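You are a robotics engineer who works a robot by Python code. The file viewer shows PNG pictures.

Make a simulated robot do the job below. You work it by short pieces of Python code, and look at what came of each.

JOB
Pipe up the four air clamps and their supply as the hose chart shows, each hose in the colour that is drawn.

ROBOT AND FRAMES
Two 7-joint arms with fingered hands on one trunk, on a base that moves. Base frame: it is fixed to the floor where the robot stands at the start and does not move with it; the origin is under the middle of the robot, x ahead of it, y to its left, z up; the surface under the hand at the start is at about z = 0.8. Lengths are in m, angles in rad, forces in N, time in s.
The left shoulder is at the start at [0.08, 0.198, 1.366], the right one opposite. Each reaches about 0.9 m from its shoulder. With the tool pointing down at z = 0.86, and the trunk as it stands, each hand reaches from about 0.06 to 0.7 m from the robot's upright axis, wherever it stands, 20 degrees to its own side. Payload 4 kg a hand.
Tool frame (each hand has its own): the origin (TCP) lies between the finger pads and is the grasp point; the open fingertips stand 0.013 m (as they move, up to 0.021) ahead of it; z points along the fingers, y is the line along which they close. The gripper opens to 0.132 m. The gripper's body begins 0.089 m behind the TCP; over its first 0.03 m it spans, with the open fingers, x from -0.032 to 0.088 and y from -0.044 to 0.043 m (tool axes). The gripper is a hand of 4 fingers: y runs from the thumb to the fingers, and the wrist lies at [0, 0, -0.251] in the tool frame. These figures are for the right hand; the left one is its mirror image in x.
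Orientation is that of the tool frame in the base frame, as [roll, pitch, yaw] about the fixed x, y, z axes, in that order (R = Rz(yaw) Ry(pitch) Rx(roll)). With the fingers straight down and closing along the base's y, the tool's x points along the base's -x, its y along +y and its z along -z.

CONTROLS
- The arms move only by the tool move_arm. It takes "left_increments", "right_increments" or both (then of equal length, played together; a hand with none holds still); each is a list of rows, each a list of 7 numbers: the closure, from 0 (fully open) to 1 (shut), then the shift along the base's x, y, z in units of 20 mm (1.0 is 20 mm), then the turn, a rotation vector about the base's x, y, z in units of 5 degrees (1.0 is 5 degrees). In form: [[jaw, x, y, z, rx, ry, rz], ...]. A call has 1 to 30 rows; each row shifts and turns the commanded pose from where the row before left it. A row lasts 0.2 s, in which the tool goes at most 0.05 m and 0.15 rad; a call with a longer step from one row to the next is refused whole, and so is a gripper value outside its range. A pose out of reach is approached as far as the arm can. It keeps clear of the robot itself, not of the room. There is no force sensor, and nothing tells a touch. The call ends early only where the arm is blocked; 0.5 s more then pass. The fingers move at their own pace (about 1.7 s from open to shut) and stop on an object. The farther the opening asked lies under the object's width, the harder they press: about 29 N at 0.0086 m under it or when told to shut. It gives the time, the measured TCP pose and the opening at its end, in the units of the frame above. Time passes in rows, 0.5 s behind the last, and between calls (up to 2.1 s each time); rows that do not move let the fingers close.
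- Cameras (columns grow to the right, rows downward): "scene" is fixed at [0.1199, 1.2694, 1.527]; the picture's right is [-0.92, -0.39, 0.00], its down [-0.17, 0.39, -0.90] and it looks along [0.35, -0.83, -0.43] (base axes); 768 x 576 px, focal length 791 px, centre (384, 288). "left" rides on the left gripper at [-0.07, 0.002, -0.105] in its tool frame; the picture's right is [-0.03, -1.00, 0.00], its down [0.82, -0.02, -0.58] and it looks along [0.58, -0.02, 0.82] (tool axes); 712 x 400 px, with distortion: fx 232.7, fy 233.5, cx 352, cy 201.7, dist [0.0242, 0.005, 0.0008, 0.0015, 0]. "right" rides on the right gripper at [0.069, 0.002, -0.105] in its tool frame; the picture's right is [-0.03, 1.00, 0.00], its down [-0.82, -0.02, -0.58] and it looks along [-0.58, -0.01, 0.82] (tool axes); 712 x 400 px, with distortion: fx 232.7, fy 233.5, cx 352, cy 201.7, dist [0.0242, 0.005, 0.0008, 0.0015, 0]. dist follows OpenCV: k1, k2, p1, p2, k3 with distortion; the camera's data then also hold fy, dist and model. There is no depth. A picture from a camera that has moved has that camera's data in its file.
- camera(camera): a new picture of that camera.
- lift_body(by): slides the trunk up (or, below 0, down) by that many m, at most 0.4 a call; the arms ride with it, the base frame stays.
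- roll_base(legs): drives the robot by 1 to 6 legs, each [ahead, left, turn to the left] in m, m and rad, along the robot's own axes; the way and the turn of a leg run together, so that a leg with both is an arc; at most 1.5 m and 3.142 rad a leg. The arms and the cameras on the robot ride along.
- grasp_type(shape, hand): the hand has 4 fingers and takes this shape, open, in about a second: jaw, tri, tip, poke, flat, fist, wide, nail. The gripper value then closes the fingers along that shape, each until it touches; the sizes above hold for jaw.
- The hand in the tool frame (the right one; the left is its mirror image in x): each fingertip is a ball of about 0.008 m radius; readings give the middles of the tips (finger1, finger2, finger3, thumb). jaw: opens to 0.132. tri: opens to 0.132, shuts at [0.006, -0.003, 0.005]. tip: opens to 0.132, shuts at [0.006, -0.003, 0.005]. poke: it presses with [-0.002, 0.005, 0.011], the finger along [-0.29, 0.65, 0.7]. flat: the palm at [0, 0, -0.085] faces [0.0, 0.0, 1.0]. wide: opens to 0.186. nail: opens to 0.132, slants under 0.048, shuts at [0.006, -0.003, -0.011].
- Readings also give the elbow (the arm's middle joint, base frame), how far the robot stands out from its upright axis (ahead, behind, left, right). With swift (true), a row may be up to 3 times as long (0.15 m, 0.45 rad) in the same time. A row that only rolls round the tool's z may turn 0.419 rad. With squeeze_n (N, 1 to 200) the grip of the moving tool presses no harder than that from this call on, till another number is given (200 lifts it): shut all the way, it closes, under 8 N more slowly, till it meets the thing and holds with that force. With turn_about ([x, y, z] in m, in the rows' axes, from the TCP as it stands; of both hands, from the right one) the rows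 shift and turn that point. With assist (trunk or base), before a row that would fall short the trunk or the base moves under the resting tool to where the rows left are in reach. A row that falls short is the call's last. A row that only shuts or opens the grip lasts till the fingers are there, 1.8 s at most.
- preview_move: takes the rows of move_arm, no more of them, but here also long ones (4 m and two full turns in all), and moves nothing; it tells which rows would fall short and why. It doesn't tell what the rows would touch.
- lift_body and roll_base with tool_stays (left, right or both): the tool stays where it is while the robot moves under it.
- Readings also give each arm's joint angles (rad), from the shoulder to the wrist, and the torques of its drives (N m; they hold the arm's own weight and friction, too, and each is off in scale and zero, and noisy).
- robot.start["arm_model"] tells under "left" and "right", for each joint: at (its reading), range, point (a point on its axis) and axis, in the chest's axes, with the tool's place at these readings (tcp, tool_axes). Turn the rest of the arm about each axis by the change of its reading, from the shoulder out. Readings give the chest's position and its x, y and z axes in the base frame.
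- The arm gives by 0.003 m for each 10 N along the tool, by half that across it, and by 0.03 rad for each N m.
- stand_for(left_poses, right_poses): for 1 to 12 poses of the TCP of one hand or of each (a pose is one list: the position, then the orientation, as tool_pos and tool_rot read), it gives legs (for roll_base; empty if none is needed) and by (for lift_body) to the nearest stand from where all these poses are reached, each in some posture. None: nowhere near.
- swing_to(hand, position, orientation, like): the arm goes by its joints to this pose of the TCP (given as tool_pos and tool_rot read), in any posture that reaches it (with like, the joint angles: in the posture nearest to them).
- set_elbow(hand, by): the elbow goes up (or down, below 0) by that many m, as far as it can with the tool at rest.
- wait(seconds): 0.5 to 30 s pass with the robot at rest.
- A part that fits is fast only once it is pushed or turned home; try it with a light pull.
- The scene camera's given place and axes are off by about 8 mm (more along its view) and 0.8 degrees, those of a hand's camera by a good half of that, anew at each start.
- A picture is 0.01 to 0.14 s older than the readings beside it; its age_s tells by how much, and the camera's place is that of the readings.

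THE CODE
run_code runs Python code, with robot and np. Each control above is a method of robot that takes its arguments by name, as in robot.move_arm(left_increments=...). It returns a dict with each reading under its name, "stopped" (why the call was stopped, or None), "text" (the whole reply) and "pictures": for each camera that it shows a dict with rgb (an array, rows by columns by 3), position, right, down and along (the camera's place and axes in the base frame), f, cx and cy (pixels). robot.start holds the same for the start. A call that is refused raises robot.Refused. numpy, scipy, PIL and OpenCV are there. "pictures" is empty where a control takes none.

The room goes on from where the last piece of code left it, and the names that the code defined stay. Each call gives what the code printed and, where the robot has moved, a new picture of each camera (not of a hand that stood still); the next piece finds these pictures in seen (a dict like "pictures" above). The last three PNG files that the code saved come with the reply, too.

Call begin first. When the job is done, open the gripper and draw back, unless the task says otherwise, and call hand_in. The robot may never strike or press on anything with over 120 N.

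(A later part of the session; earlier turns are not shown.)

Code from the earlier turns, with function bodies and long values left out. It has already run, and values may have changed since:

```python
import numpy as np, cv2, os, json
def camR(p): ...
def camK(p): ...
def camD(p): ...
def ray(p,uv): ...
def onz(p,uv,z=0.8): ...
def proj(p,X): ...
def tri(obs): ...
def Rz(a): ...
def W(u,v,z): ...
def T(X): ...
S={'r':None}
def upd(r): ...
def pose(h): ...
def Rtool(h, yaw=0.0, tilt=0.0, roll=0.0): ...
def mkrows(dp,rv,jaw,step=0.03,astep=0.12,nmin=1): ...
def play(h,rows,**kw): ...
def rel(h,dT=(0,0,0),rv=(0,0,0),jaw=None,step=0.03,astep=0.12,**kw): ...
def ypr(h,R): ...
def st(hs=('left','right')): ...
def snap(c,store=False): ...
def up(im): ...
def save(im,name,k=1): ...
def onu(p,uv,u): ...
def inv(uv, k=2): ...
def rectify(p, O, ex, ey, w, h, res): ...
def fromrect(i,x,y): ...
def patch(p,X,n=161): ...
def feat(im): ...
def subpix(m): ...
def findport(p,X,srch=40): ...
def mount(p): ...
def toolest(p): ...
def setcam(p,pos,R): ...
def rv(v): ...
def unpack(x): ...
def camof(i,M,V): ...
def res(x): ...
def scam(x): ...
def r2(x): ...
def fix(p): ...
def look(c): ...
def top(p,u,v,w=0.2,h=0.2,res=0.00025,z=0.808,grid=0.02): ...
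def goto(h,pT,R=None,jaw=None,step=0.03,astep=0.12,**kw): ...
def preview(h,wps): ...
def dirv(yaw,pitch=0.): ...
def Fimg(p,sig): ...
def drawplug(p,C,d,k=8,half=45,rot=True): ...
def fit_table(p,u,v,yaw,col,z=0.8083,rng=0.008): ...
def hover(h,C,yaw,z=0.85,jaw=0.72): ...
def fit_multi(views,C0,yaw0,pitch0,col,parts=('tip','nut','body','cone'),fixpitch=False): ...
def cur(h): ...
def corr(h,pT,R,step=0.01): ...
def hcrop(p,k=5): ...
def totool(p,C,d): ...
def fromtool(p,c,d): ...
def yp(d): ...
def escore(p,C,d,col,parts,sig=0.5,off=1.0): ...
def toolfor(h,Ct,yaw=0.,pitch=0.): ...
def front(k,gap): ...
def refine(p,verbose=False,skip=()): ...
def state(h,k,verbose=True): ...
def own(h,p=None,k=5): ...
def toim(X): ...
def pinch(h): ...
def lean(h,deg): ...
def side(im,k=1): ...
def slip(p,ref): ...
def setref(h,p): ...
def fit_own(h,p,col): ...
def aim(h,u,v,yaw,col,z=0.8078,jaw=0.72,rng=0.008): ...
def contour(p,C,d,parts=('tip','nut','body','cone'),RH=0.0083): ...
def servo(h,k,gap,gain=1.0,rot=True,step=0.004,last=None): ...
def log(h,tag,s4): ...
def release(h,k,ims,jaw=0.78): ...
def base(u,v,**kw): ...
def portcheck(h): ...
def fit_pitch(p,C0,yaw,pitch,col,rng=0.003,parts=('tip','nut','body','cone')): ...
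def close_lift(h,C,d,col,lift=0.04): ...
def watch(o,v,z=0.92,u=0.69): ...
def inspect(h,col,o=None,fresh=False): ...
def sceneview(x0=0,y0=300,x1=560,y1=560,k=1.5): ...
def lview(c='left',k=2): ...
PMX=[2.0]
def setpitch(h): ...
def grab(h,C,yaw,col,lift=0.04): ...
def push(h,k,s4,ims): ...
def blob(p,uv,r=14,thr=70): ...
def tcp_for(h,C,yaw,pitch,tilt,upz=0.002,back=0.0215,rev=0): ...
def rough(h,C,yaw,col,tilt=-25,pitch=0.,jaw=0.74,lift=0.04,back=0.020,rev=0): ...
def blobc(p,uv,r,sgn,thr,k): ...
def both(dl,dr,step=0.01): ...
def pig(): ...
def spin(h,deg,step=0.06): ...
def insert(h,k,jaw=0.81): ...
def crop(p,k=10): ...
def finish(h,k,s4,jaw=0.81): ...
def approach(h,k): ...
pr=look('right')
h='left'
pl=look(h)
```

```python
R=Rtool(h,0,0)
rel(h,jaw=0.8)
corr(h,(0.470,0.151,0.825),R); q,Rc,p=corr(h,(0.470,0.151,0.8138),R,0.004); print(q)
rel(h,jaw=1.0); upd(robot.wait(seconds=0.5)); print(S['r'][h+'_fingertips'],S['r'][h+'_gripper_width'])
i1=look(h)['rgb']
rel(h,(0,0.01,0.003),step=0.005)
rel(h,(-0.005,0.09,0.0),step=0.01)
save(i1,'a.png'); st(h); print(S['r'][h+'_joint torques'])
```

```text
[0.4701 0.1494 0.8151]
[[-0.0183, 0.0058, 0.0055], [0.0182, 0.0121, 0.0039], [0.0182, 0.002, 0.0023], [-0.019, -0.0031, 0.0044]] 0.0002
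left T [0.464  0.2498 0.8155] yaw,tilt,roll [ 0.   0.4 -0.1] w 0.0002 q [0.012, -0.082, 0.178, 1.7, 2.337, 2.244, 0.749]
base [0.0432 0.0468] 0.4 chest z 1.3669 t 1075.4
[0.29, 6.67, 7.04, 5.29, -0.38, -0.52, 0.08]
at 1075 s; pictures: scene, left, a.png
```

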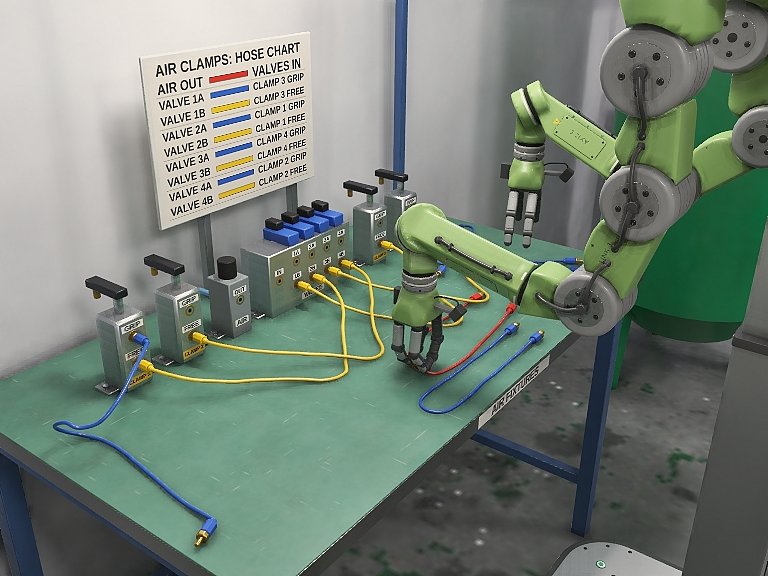

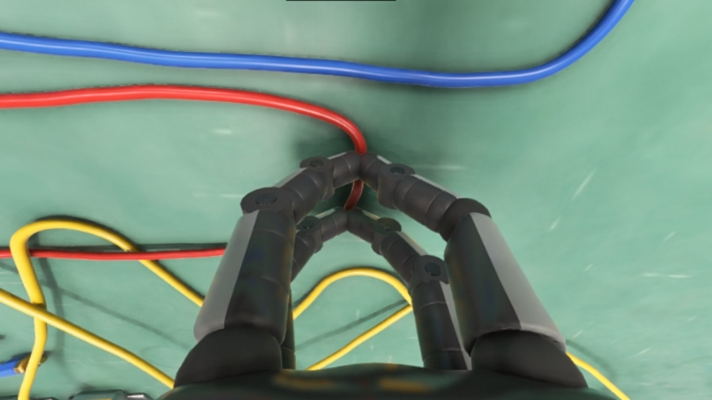

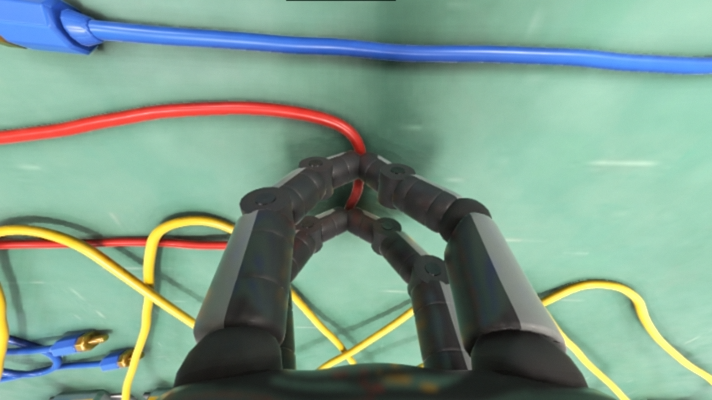

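```python
goto('right',(0.45,-0.06,0.94),Rtool('right',0,0),jaw=0.0); upd(robot.wait(seconds=0.5))
ims=[top(look('right'),0.52,0.02,0.36,0.16,0.0005,grid=0.05)]
for i in range(2):
    rel(h,(0,0.04,0.0),step=0.008); ims.append(top(look('right'),0.52,0.02,0.36,0.16,0.0005,grid=0.05)); print(S['r'][h+'_joint torques'])
save(np.vstack(ims),'a.png'); st(h)
```

```text
[0.48, 7.19, 7.13, 5.16, -0.12, -0.46, 0.09]
[0.45, 7.81, 7.49, 5.06, -0.28, -0.52, 0.1]
left T [0.4641 0.3276 0.8174] yaw,tilt,roll [-0.1  0.3 -0.1] w 0.0002 q [0.234, -0.056, 0.187, 1.662, 2.344, 2.239, 0.531]
base [0.0432 0.0468] 0.4 chest z 1.3657 t 1080.2
at 1080 s; pictures: scene, right, left, a.png
```

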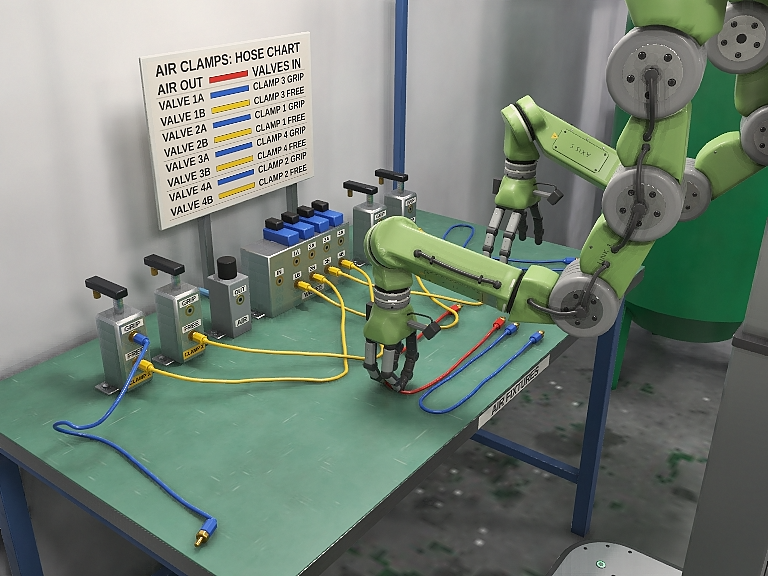

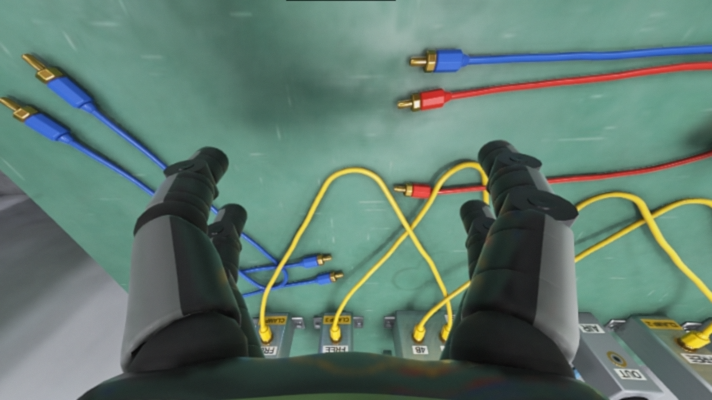

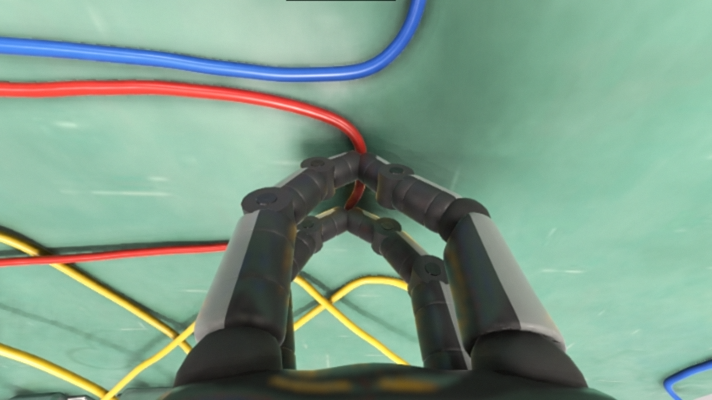

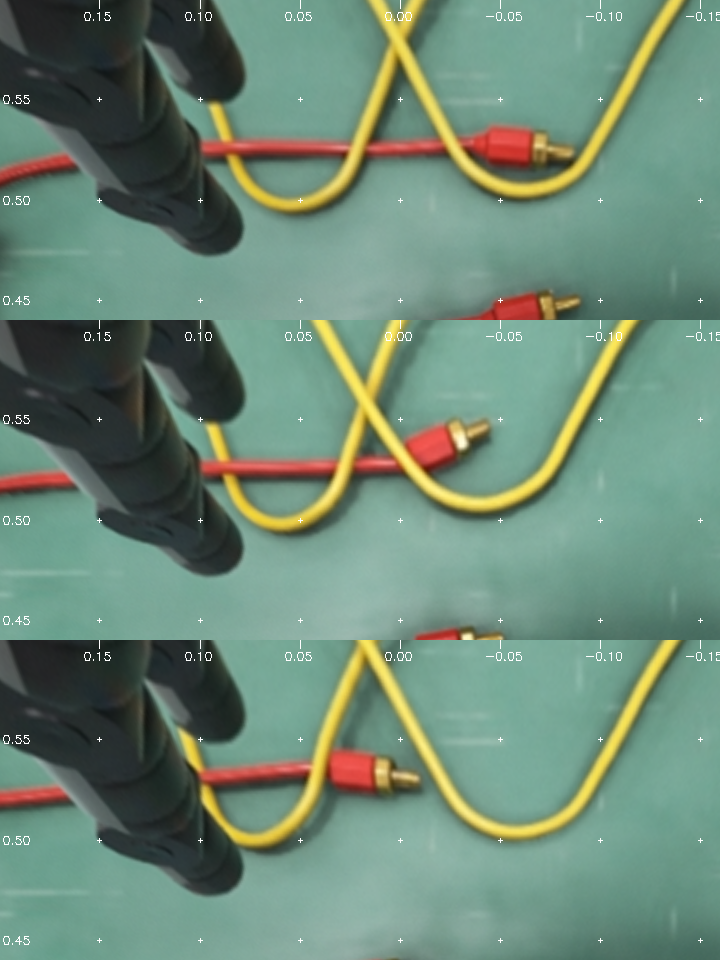

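```python
goto('right',(0.45,0.06,0.94),Rtool('right',0,0),jaw=0.0); upd(robot.wait(seconds=0.5))
ims=[]
for i in range(3):
    rel(h,(0,0.035,0.0),step=0.008); ims.append(top(look('right'),0.54,0.10,0.36,0.16,0.0005,grid=0.05)); print(S['r'][h+'_joint torques'])
save(np.vstack(ims),'a.png'); st(h)
```

```text
[1.07, 8.28, 7.19, 5.03, -0.59, -1.23, -0.01]
[1.11, 7.89, 7.51, 5.05, -0.69, -0.87, -0.01]
[0.57, 8.84, 8.12, 5.45, -0.39, -0.89, 0.05]
left T [0.464  0.4367 0.8164] yaw,tilt,roll [ 0.1  0.3 -0.1] w 0.0002 q [0.503, 0.063, 0.183, 1.513, 2.375, 2.19, 0.295]
base [0.0432 0.0468] 0.4 chest z 1.3681 t 1086.6
at 1087 s; pictures: scene, right, left, a.png
```

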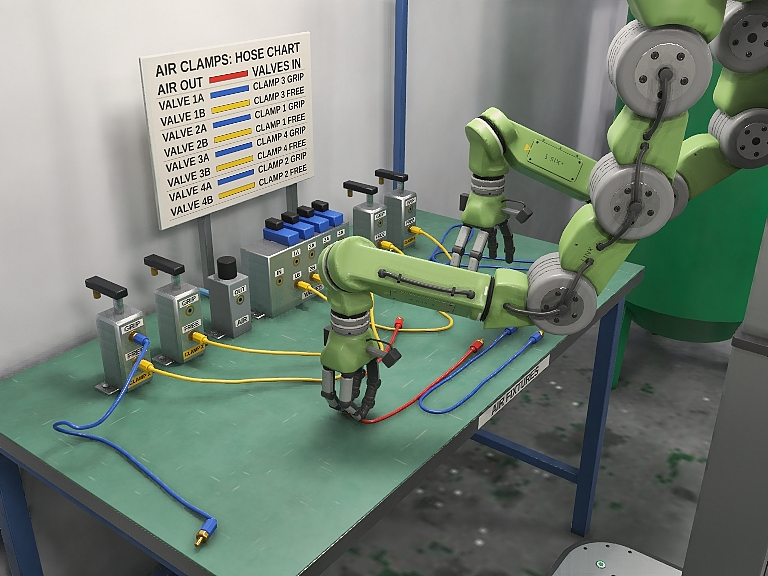

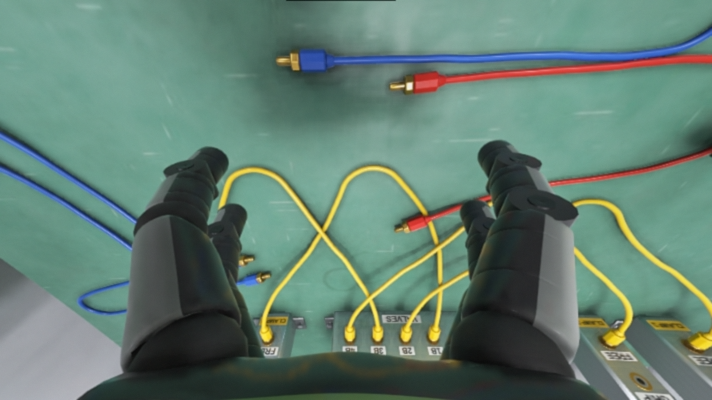

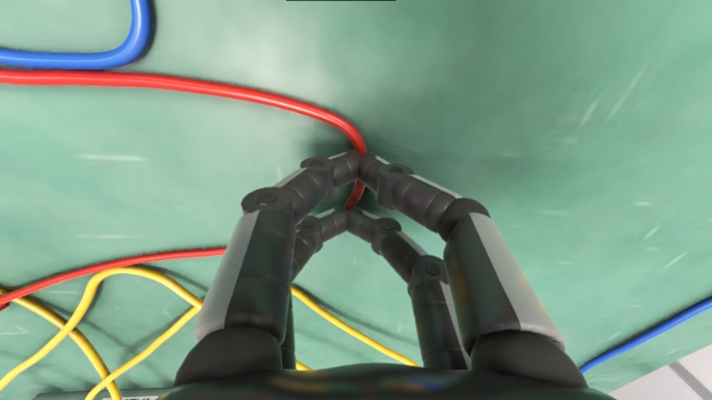

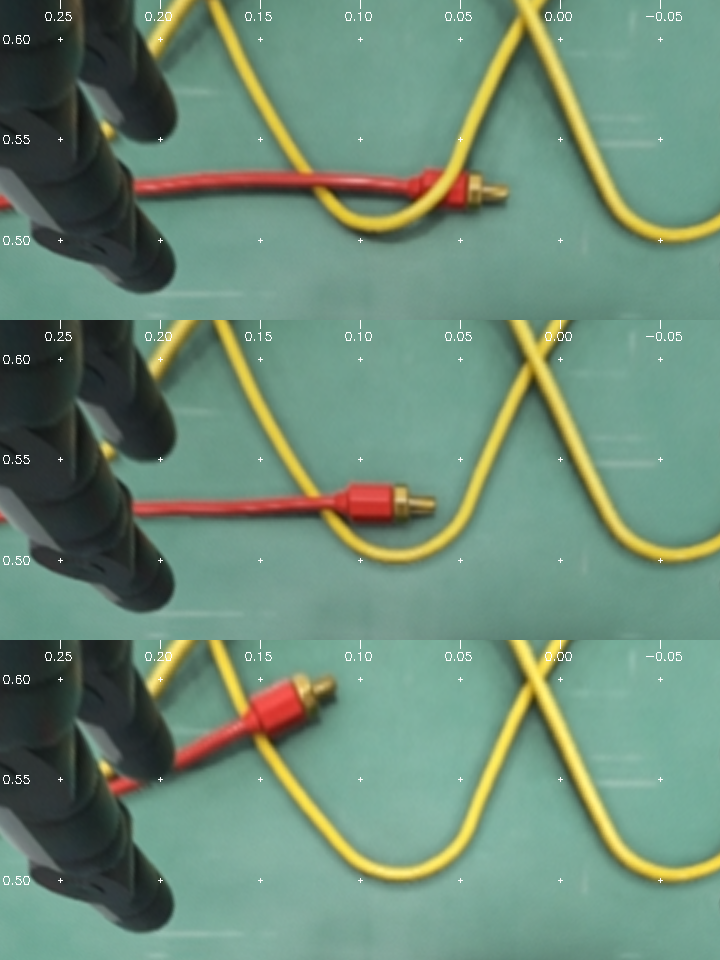

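```python
base(0.04,0.30,tool_stays='left'); st(h)
R=Rtool(h,0,0)
corr(h,(0.455,0.50,0.818),R,0.01)
corr(h,(0.47,0.60,0.818),R,0.01)
corr(h,(0.485,0.675,0.818),R,0.01)
goto('right',(0.44,0.33,0.94),Rtool('right',0,0),jaw=0.0); upd(robot.wait(seconds=0.5))
save(top(look('right'),0.50,0.38,0.4,0.3,0.0005,grid=0.05),'a.png'); st()
```

```text
base [0.0367 0.2923] 0.6
left T [0.4635 0.4295 0.8164] yaw,tilt,roll [ 0.2  0.3 -0.1] w 0.0002 q [-0.182, -0.061, 0.183, 1.665, 2.344, 2.231, 0.953]
base [0.0367 0.2923] 0.6 chest z 1.3681 t 1093.5
left T [0.4847 0.6732 0.8169] yaw,tilt,roll [-0.3 -0.1 -0.1] w 0.0002 q [0.454, 0.112, 0.204, 1.426, 2.384, 2.169, 0.346]
right T [0.4395 0.3318 0.9384] yaw,tilt,roll [ 0.2  0.2 -0.1] w 0.1304 q [-0.625, -0.199, 0.909, 1.279, 2.051, 2.628, 1.11]
base [0.0367 0.2921] 0.6 chest z 1.3685 t 1101.7
at 1102 s; pictures: scene, right, left, a.png
```

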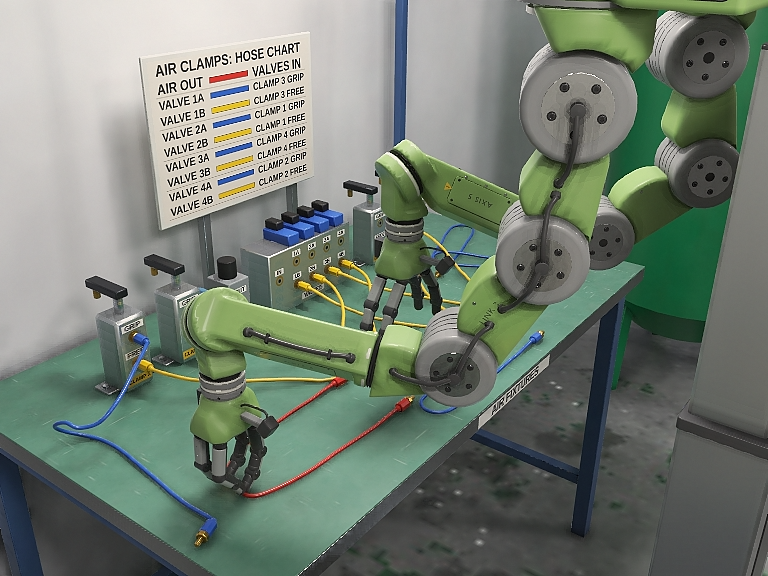

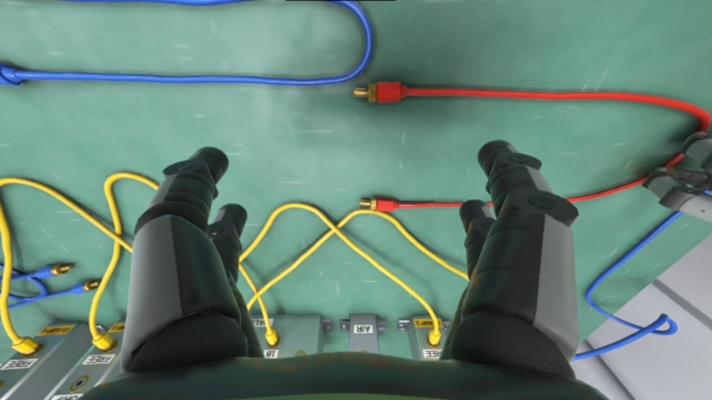

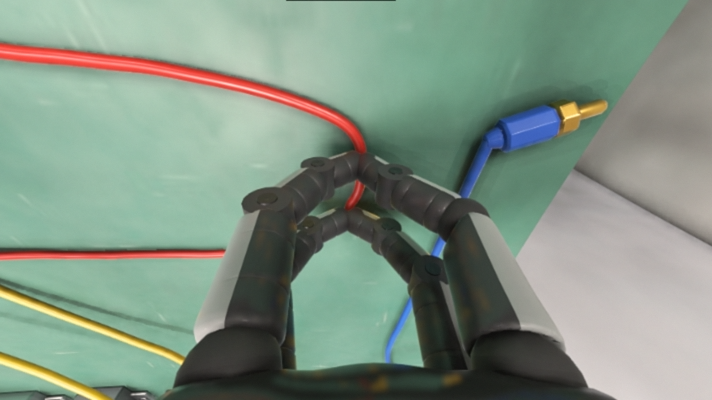

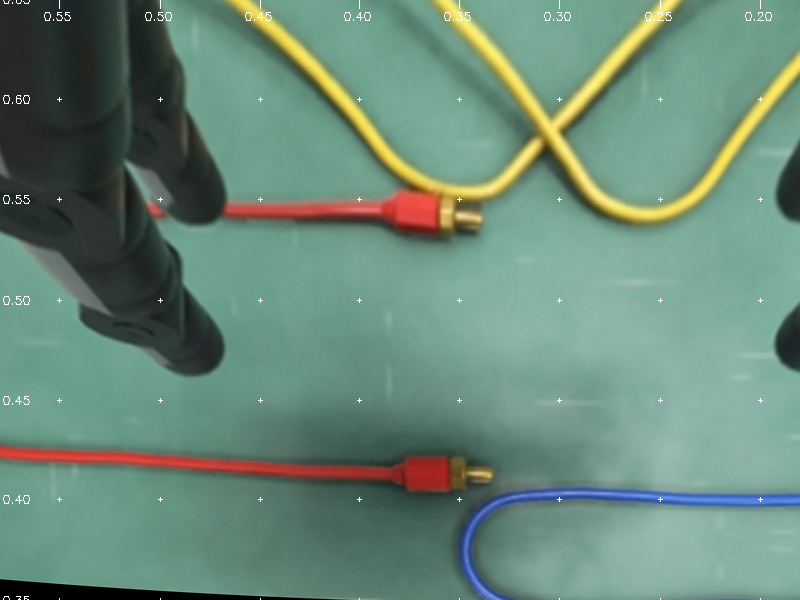

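```python
corr(h,(0.455,0.685,0.817),Rtool(h,-12,0),0.008)
corr(h,(0.45,0.703,0.817),Rtool(h,-12,0),0.008)
rel(h,jaw=0.84); upd(robot.wait(seconds=0.5))
rel(h,(0,0,0.03),step=0.008)
i1=look(h)['rgb']
goto(h,(0.50,0.62,0.94),Rtool(h,-60,0),jaw=0.72)
save(top(look('right'),0.50,0.42,0.4,0.3,0.0005,grid=0.05),'a.png'); st()
```

```text
left T [0.5015 0.6215 0.9409] yaw,tilt,roll [-60.   -0.2  -0. ] w 0.0363 q [0.316, -0.098, 0.749, 1.363, 1.991, 2.698, -0.946]
right T [0.4396 0.3314 0.9382] yaw,tilt,roll [ 0.2  0.2 -0.1] w 0.1304 q [-0.625, -0.19, 0.88, 1.29, 2.07, 2.606, 1.129]
base [0.0367 0.2921] 0.6 chest z 1.3733 t 1108.5
at 1108 s; pictures: scene, left, a.png
```

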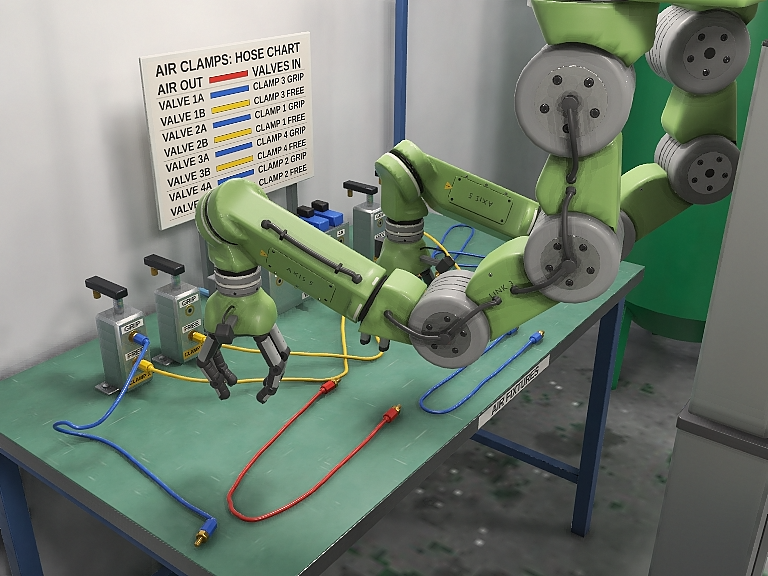

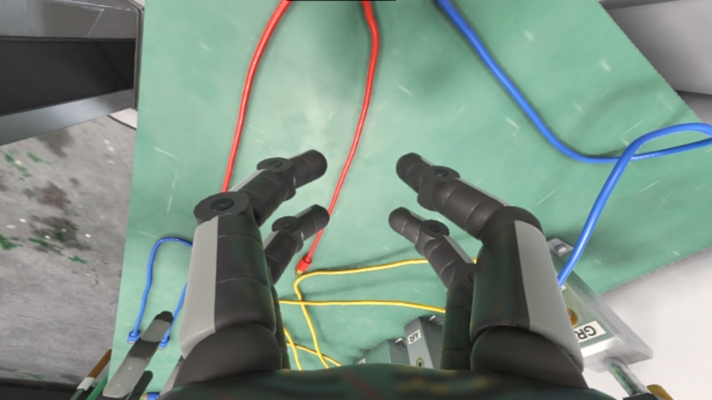

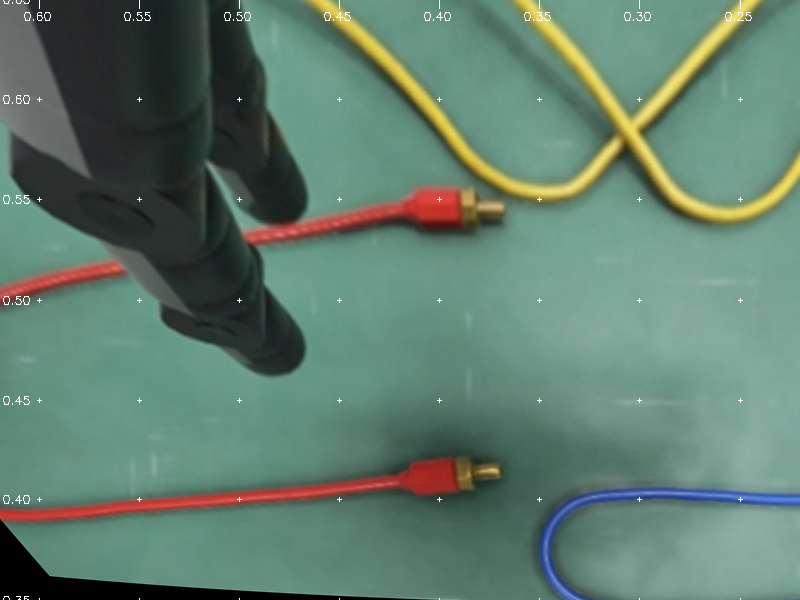

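```python
goto('right',(0.48,0.10,0.96),Rtool('right',30,8),jaw=0.3)
goto(h,(0.547,0.43,0.90),Rtool(h,-92,0))
C,yw,s_,im1=aim(h,0.545,0.381,-92,'r',jaw=0.78)
save(im1,'b.png'); st(h)
```

```text
fit [0.5461 0.3785 0.8078] -90.0 0.57
fit [0.5462 0.3785 0.8078] -89.5 0.5
left T [0.5463 0.4172 0.8406] yaw,tilt,roll [-90.3  -0.2  -0.1] w 0.0287 q [-0.178, 0.124, 0.356, 1.274, 2.368, 2.19, -0.606]
base [0.0367 0.2921] 0.6 chest z 1.3711 t 1115.2
at 1115 s; pictures: scene, right, left, b.png
```

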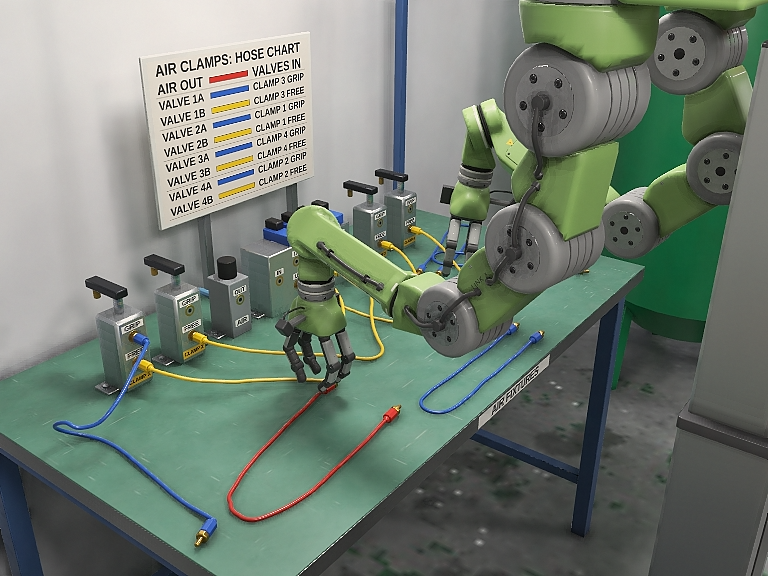

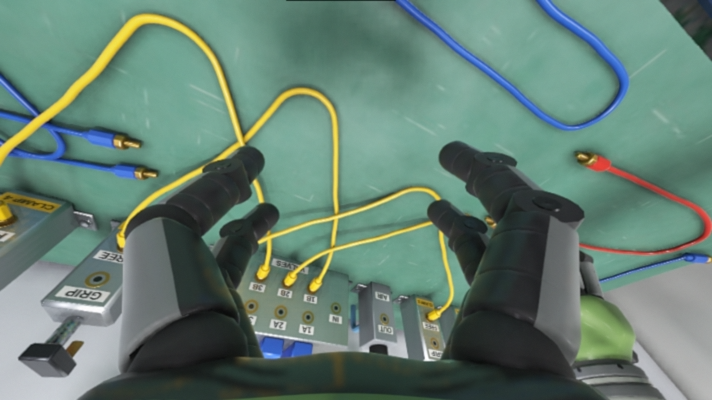

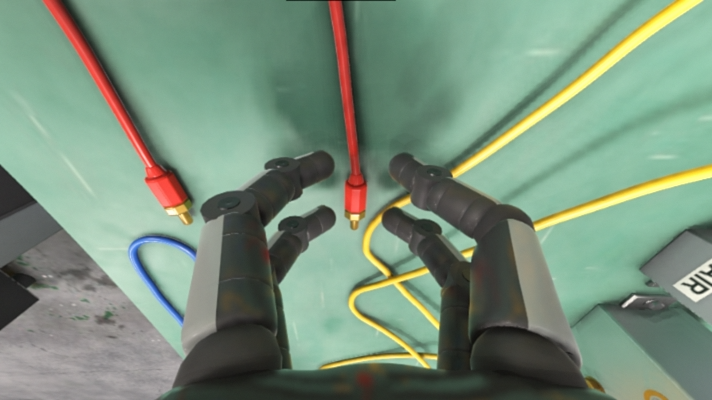

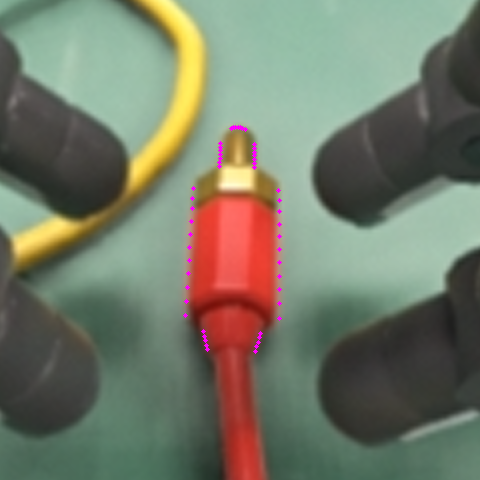

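```python
rel(h,jaw=0.81)
im2=grab(h,C,yw,'r'); save(im2,'a.png'); st(h)
```

```text
grasp at [0.5465 0.4182 0.8141] want [0.5459 0.419 ]
hold (array([ 0.0392, -0.0022,  0.0048]), array([ 0.9997, -0.008 , -0.022 ])) 0.41 [[-0.0179, 0.0085, 0.0055], [0.0179, 0.0124, 0.0055], [0.0185, -0.013, 0.0052], [-0.0177, -0.007, 0.0063]]
left T [0.5442 0.4181 0.8513] yaw,tilt,roll [-89.5  -0.1  -0.1] w 0.0019 q [-0.173, 0.108, 0.391, 1.292, 2.337, 2.244, -0.63]
base [0.0367 0.2921] 0.6 chest z 1.371 t 1120.9
at 1121 s; pictures: scene, left, a.png
```

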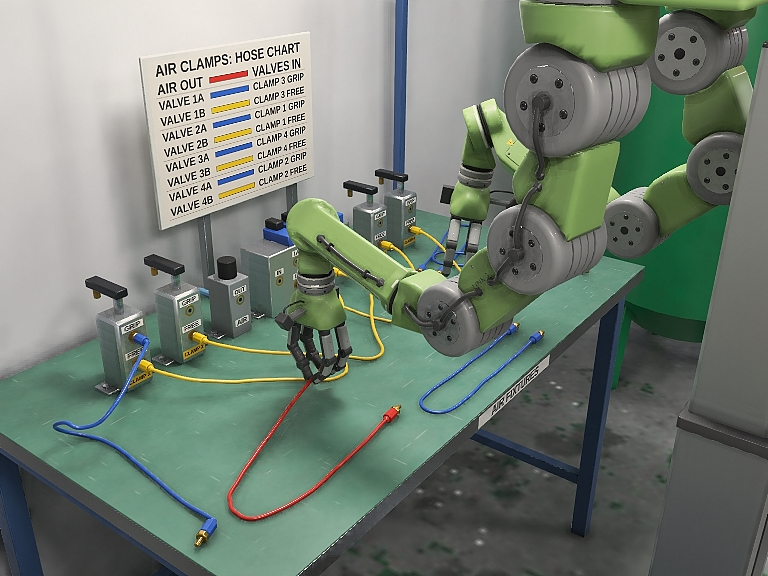

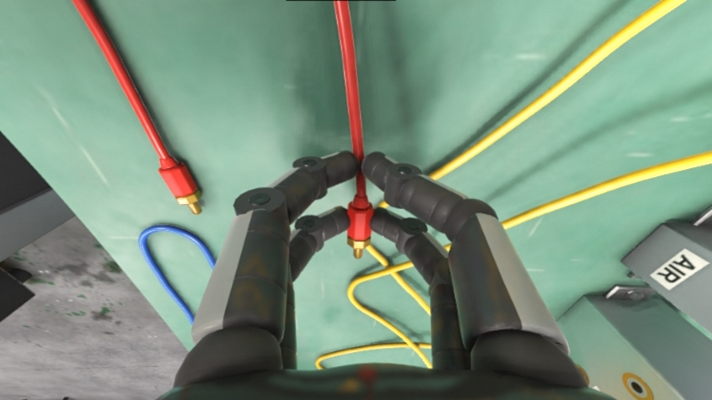

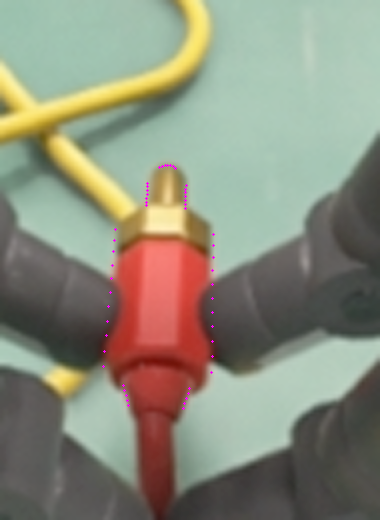

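```python
goto(h,(0.56,0.42,0.90),Rtool(h,-70,0),step=0.02)
goto(h,(0.63,0.36,0.91),Rtool(h,0,0),step=0.02)
base(0.167,0.23,tool_stays='left')
goto(h,(0.63,0.345,0.905),Rtool(h,0,0),step=0.02)
watch('right',0.345,z=0.91,u=0.66)
save(inspect(h,'r'),'a.png'); st()
```

```text
base [0.1683 0.2268] 0.3
inspect: tip change mm [0.5 0.  0.4] yaw,pitch [0.3 1.1] -> 0.4 2.3 score 0.34 slip [-0.11 -0.22  0.88]
hold (array([ 0.0396, -0.0022,  0.0047]), array([ 0.999 , -0.0108, -0.0435]))
left T [0.6283 0.346  0.9044] yaw,tilt,roll [-0.3 -0.2 -0.1] w 0.0017 q [-0.213, -0.042, 0.461, 1.576, 2.032, 2.658, 0.665]
right T [0.6613 0.2022 0.9103] yaw,tilt,roll [90.1 15.4 -0. ] w 0.0868 q [-0.243, -0.113, 0.84, 1.126, 2.618, 2.22, -0.478]
base [0.1681 0.2268] 0.3 chest z 1.3702 t 1132.7
at 1133 s; pictures: scene, right, left, a.png
```

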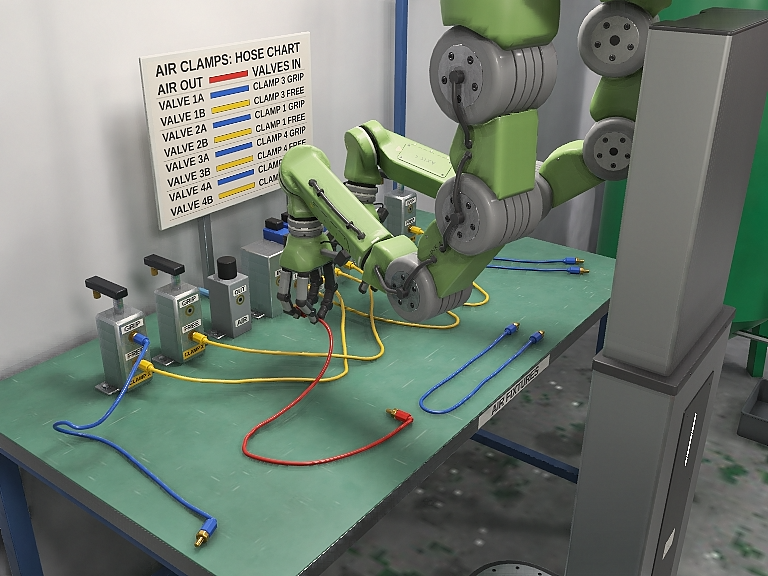

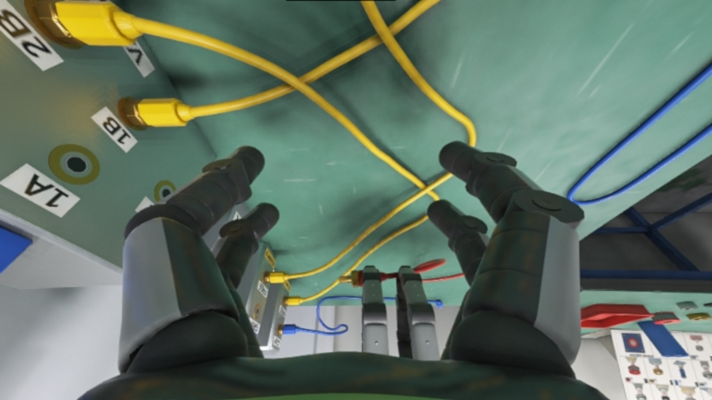

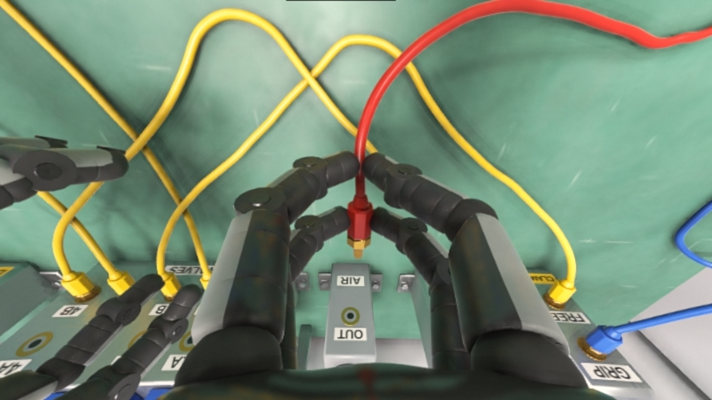

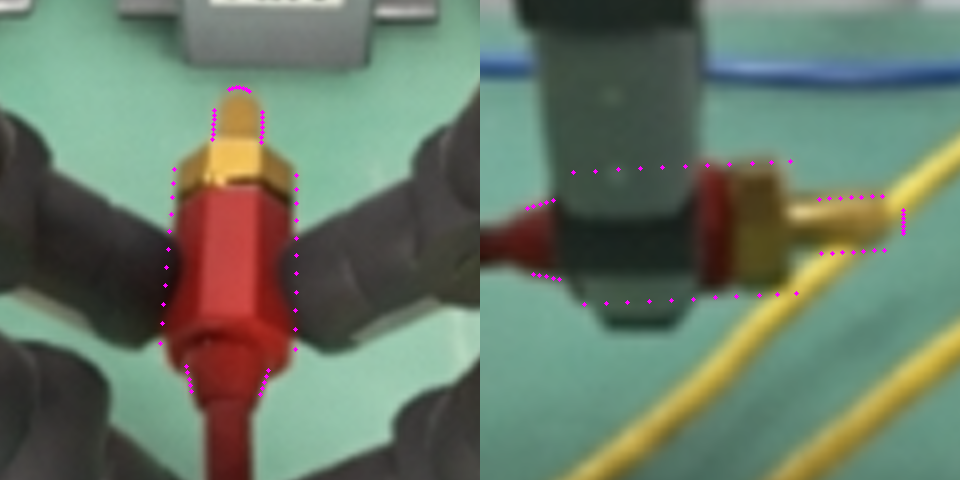

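```python
rel(h,(0.0,0,0.028)); rel('right',(0,0,0.0)); upd(robot.wait(seconds=0.5))
save(inspect(h,'r'),'a.png')
```

```text
inspect: tip change mm [-1.2 -0.1  0.3] yaw,pitch [0.5 2.3] -> 0.4 2.3 score 0.41 slip [-0.    0.05  0.99]
hold (array([ 0.0384, -0.0022,  0.0045]), array([ 0.999 , -0.0084, -0.0441]))
at 1134 s; pictures: scene, left, a.png
```

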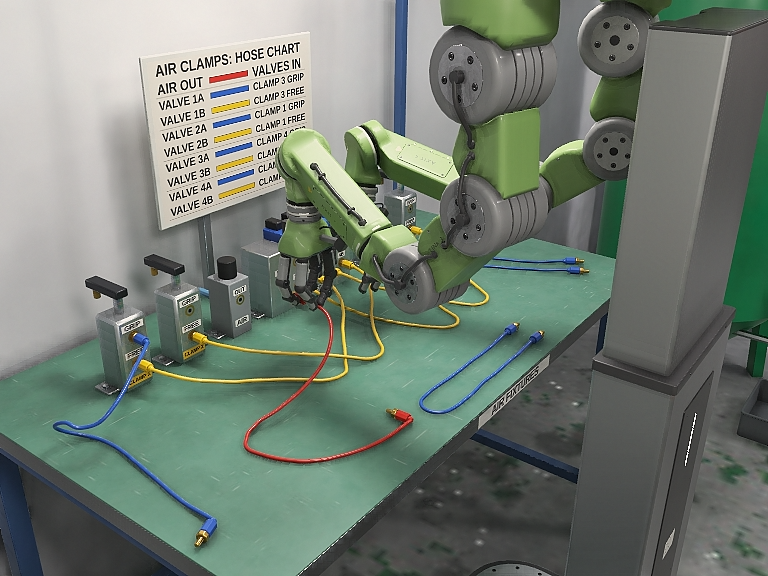

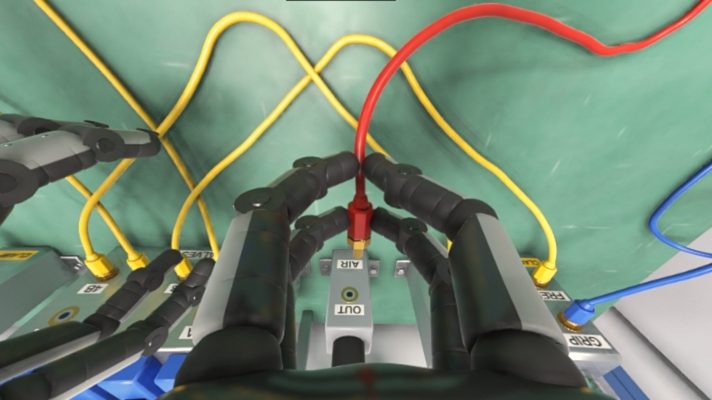

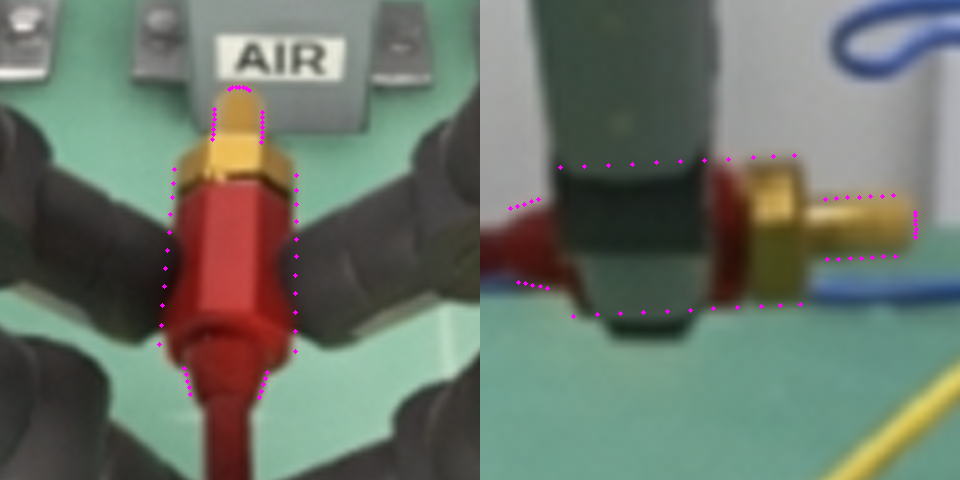

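```python
rel('right',(-0.02,-0.06,0.04))
PMX[0]=2.0
print(insert(h,'OUT',jaw=0.78)); st()
```

```text
way [array([-0.03,  0.01,  1.  ]), array([ 0.02, -0.28,  0.93])]
20     tip [-19.6   0.2   1. ] yp [-0.4  2. ] slip [-0.05 -0.17  0.96] tq 13.53 -0.09
0.012  tip [-11.4   0.4   0.2] yp [-0.4  2. ] slip [ 0.04 -0.06  0.98] tq 13.49 -0.09
0.006  tip [-6.1  0.3 -0.1] yp [-0.4  2. ] slip [-0.02 -0.01  0.99] tq 13.77 -0.19
0.0025 tip [-2.9  0.5 -1. ] yp [-0.4  2. ] slip [-0.02 -0.01  1.  ] tq 13.91 -0.08
total slip [-0.06 -0.52]
c1:2.4(0.2,0.4)s0.1 t15 | c5:4.7(0.4,-0.5)s-0.3 t17 | c9:7.7(0.1,-0.4)s-0.4 t18 | c12:9.1(-0.4,-0.4)s-0.6 t20 | c15:9.9(-0.2,-0.9)s-0.9 t22 | c17:14.1(-0.5,-0.8)s-0.8 t21 | c19:14.3(-0.3,-0.4)s-0.8 t22 | c21:14.5(-0.3,-0.4)s-0.9 t23 | pull:13.5(-0.2,0.4)s0.5 t13
depth 13.8 OK
True
left T [0.7345 0.3446 0.9433] yaw,tilt,roll [-0.8 -0.3  0. ] w 0.0306 q [-0.173, 0.344, 0.398, 1.222, 2.084, 2.592, 0.667]
right T [0.6422 0.1398 0.9489] yaw,tilt,roll [89.9 15.4 -0. ] w 0.0868 q [-0.105, -0.274, 1.028, 1.206, 2.463, 2.47, -0.75]
base [0.1681 0.2268] 0.3 chest z 1.3682 t 1155.9
at 1156 s; pictures: scene, right, left, a.png
```

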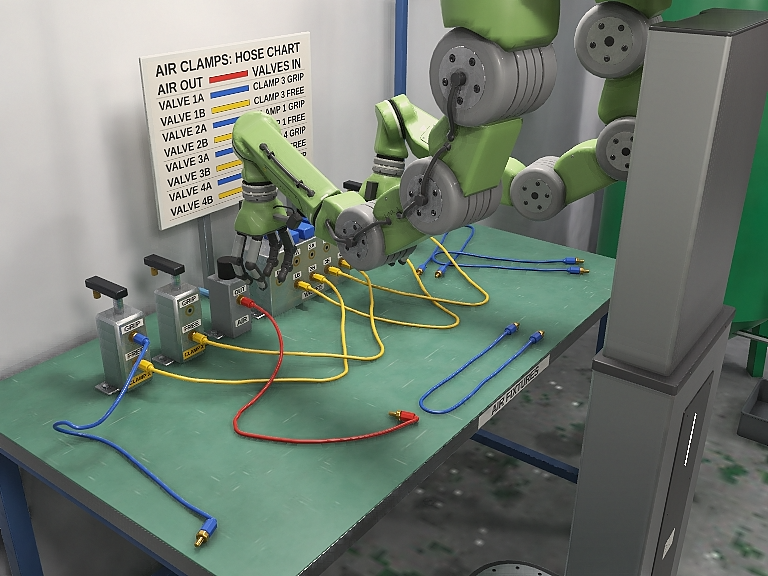

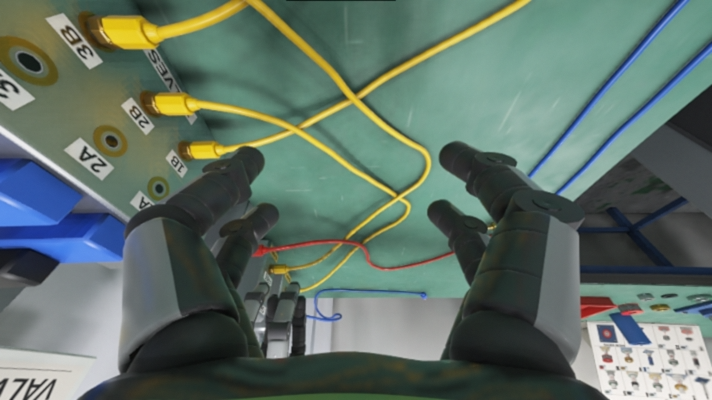

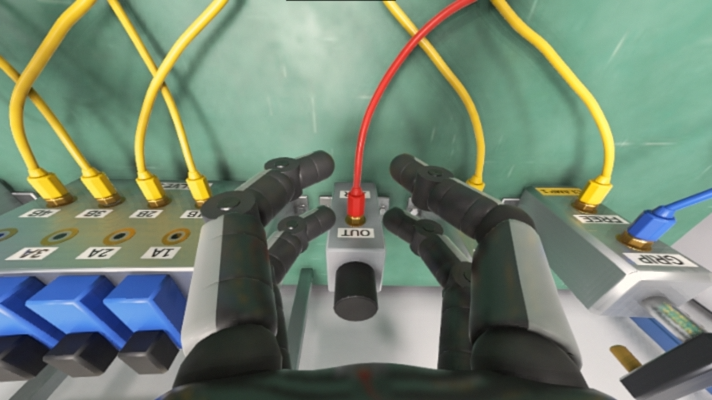

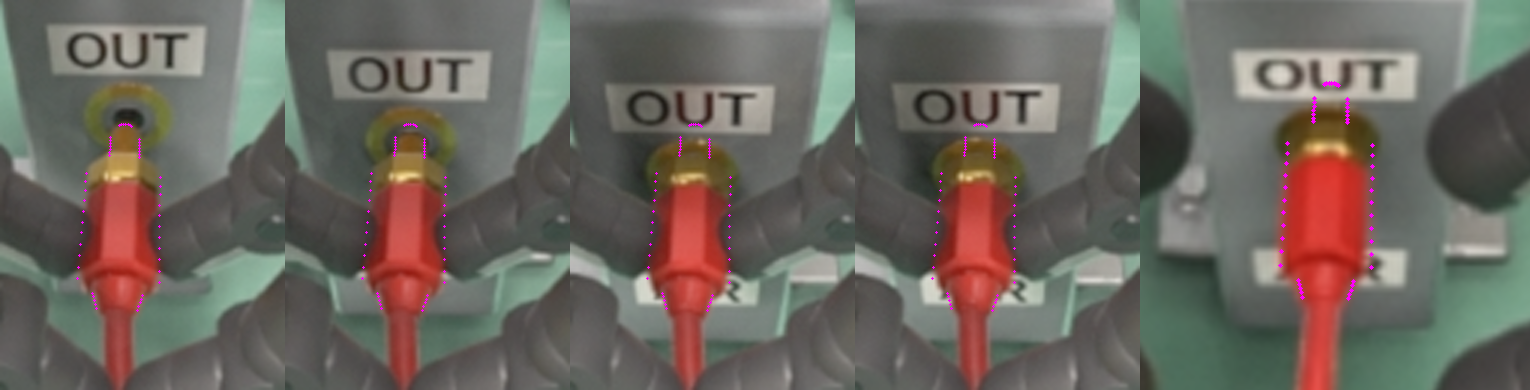

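```python
goto('left',(0.65,0.38,0.96),Rtool('left',0,5),jaw=0.72)
goto('right',(0.62,0.08,0.97),Rtool('right',30,8),jaw=0.3)
base(-0.02,0.23)
goto(h,(0.38,0.37,0.90),Rtool(h,0,0)); upd(robot.wait(seconds=0.5))
save(top(look(h),0.42,0.40,0.24,0.18,0.00025,grid=0.02),'a.png'); st()
```

```text
base [-0.0241  0.2304] 0.5
left T [0.3816 0.3704 0.8999] yaw,tilt,roll [ 0.  -0.2  0.3] w 0.0381 q [-0.192, -0.295, 0.595, 1.672, 2.068, 2.608, 0.684]
right T [0.4248 0.0854 0.9709] yaw,tilt,roll [30.   7.9  0.1] w 0.0868 q [-0.093, -0.349, 0.876, 1.599, 2.089, 2.663, 0.058]
base [-0.024   0.2303] 0.5 chest z 1.3753 t 1164.2
at 1164 s; pictures: scene, right, left, a.png
```

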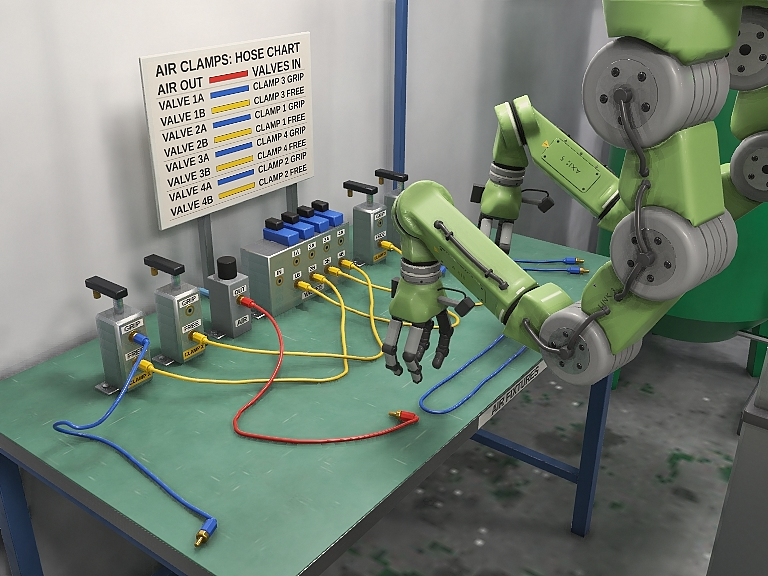

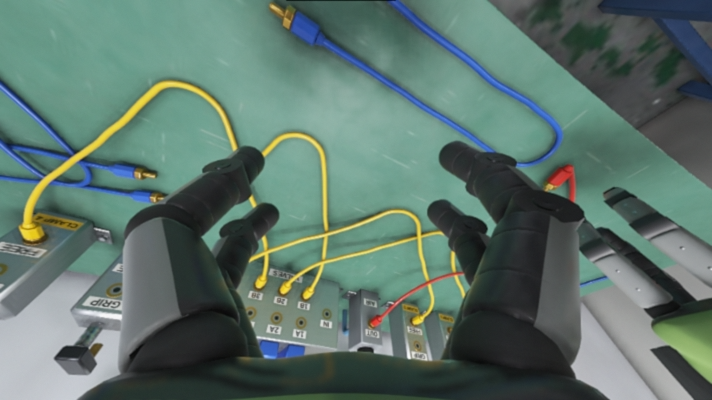

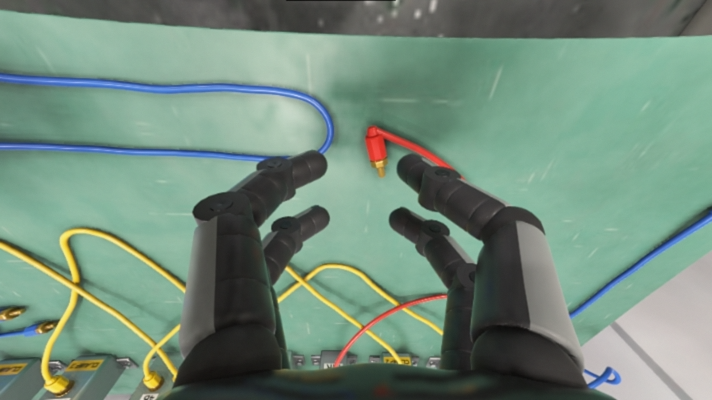

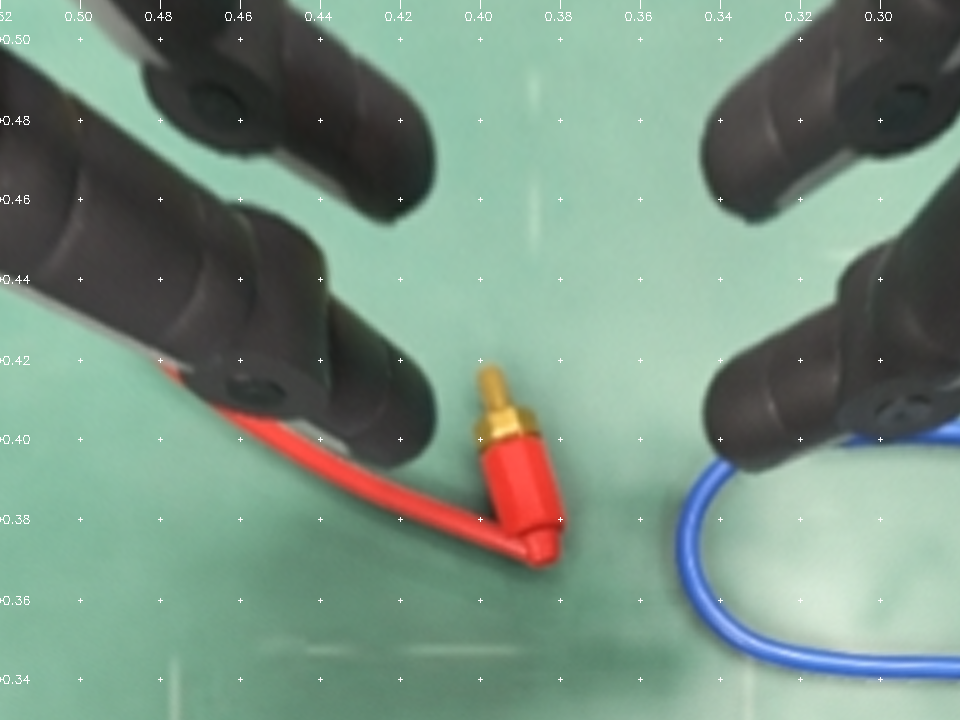

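```python
goto(h,(0.405,0.455,0.86),Rtool(h,-116,0),jaw=0.76); upd(robot.wait(seconds=0.5))
save(top(look(h),0.42,0.45,0.24,0.18,0.00025,z=0.8035,grid=0.02),'a.png'); st(h)
```

```text
left T [0.4067 0.4558 0.8609] yaw,tilt,roll [-116.2    0.2   -0.3] w 0.032 q [0.063, -0.333, 0.759, 1.384, 2.311, 2.285, -1.358]
base [-0.024   0.2303] 0.5 chest z 1.3711 t 1168.5
at 1168 s; pictures: scene, left, a.png
```

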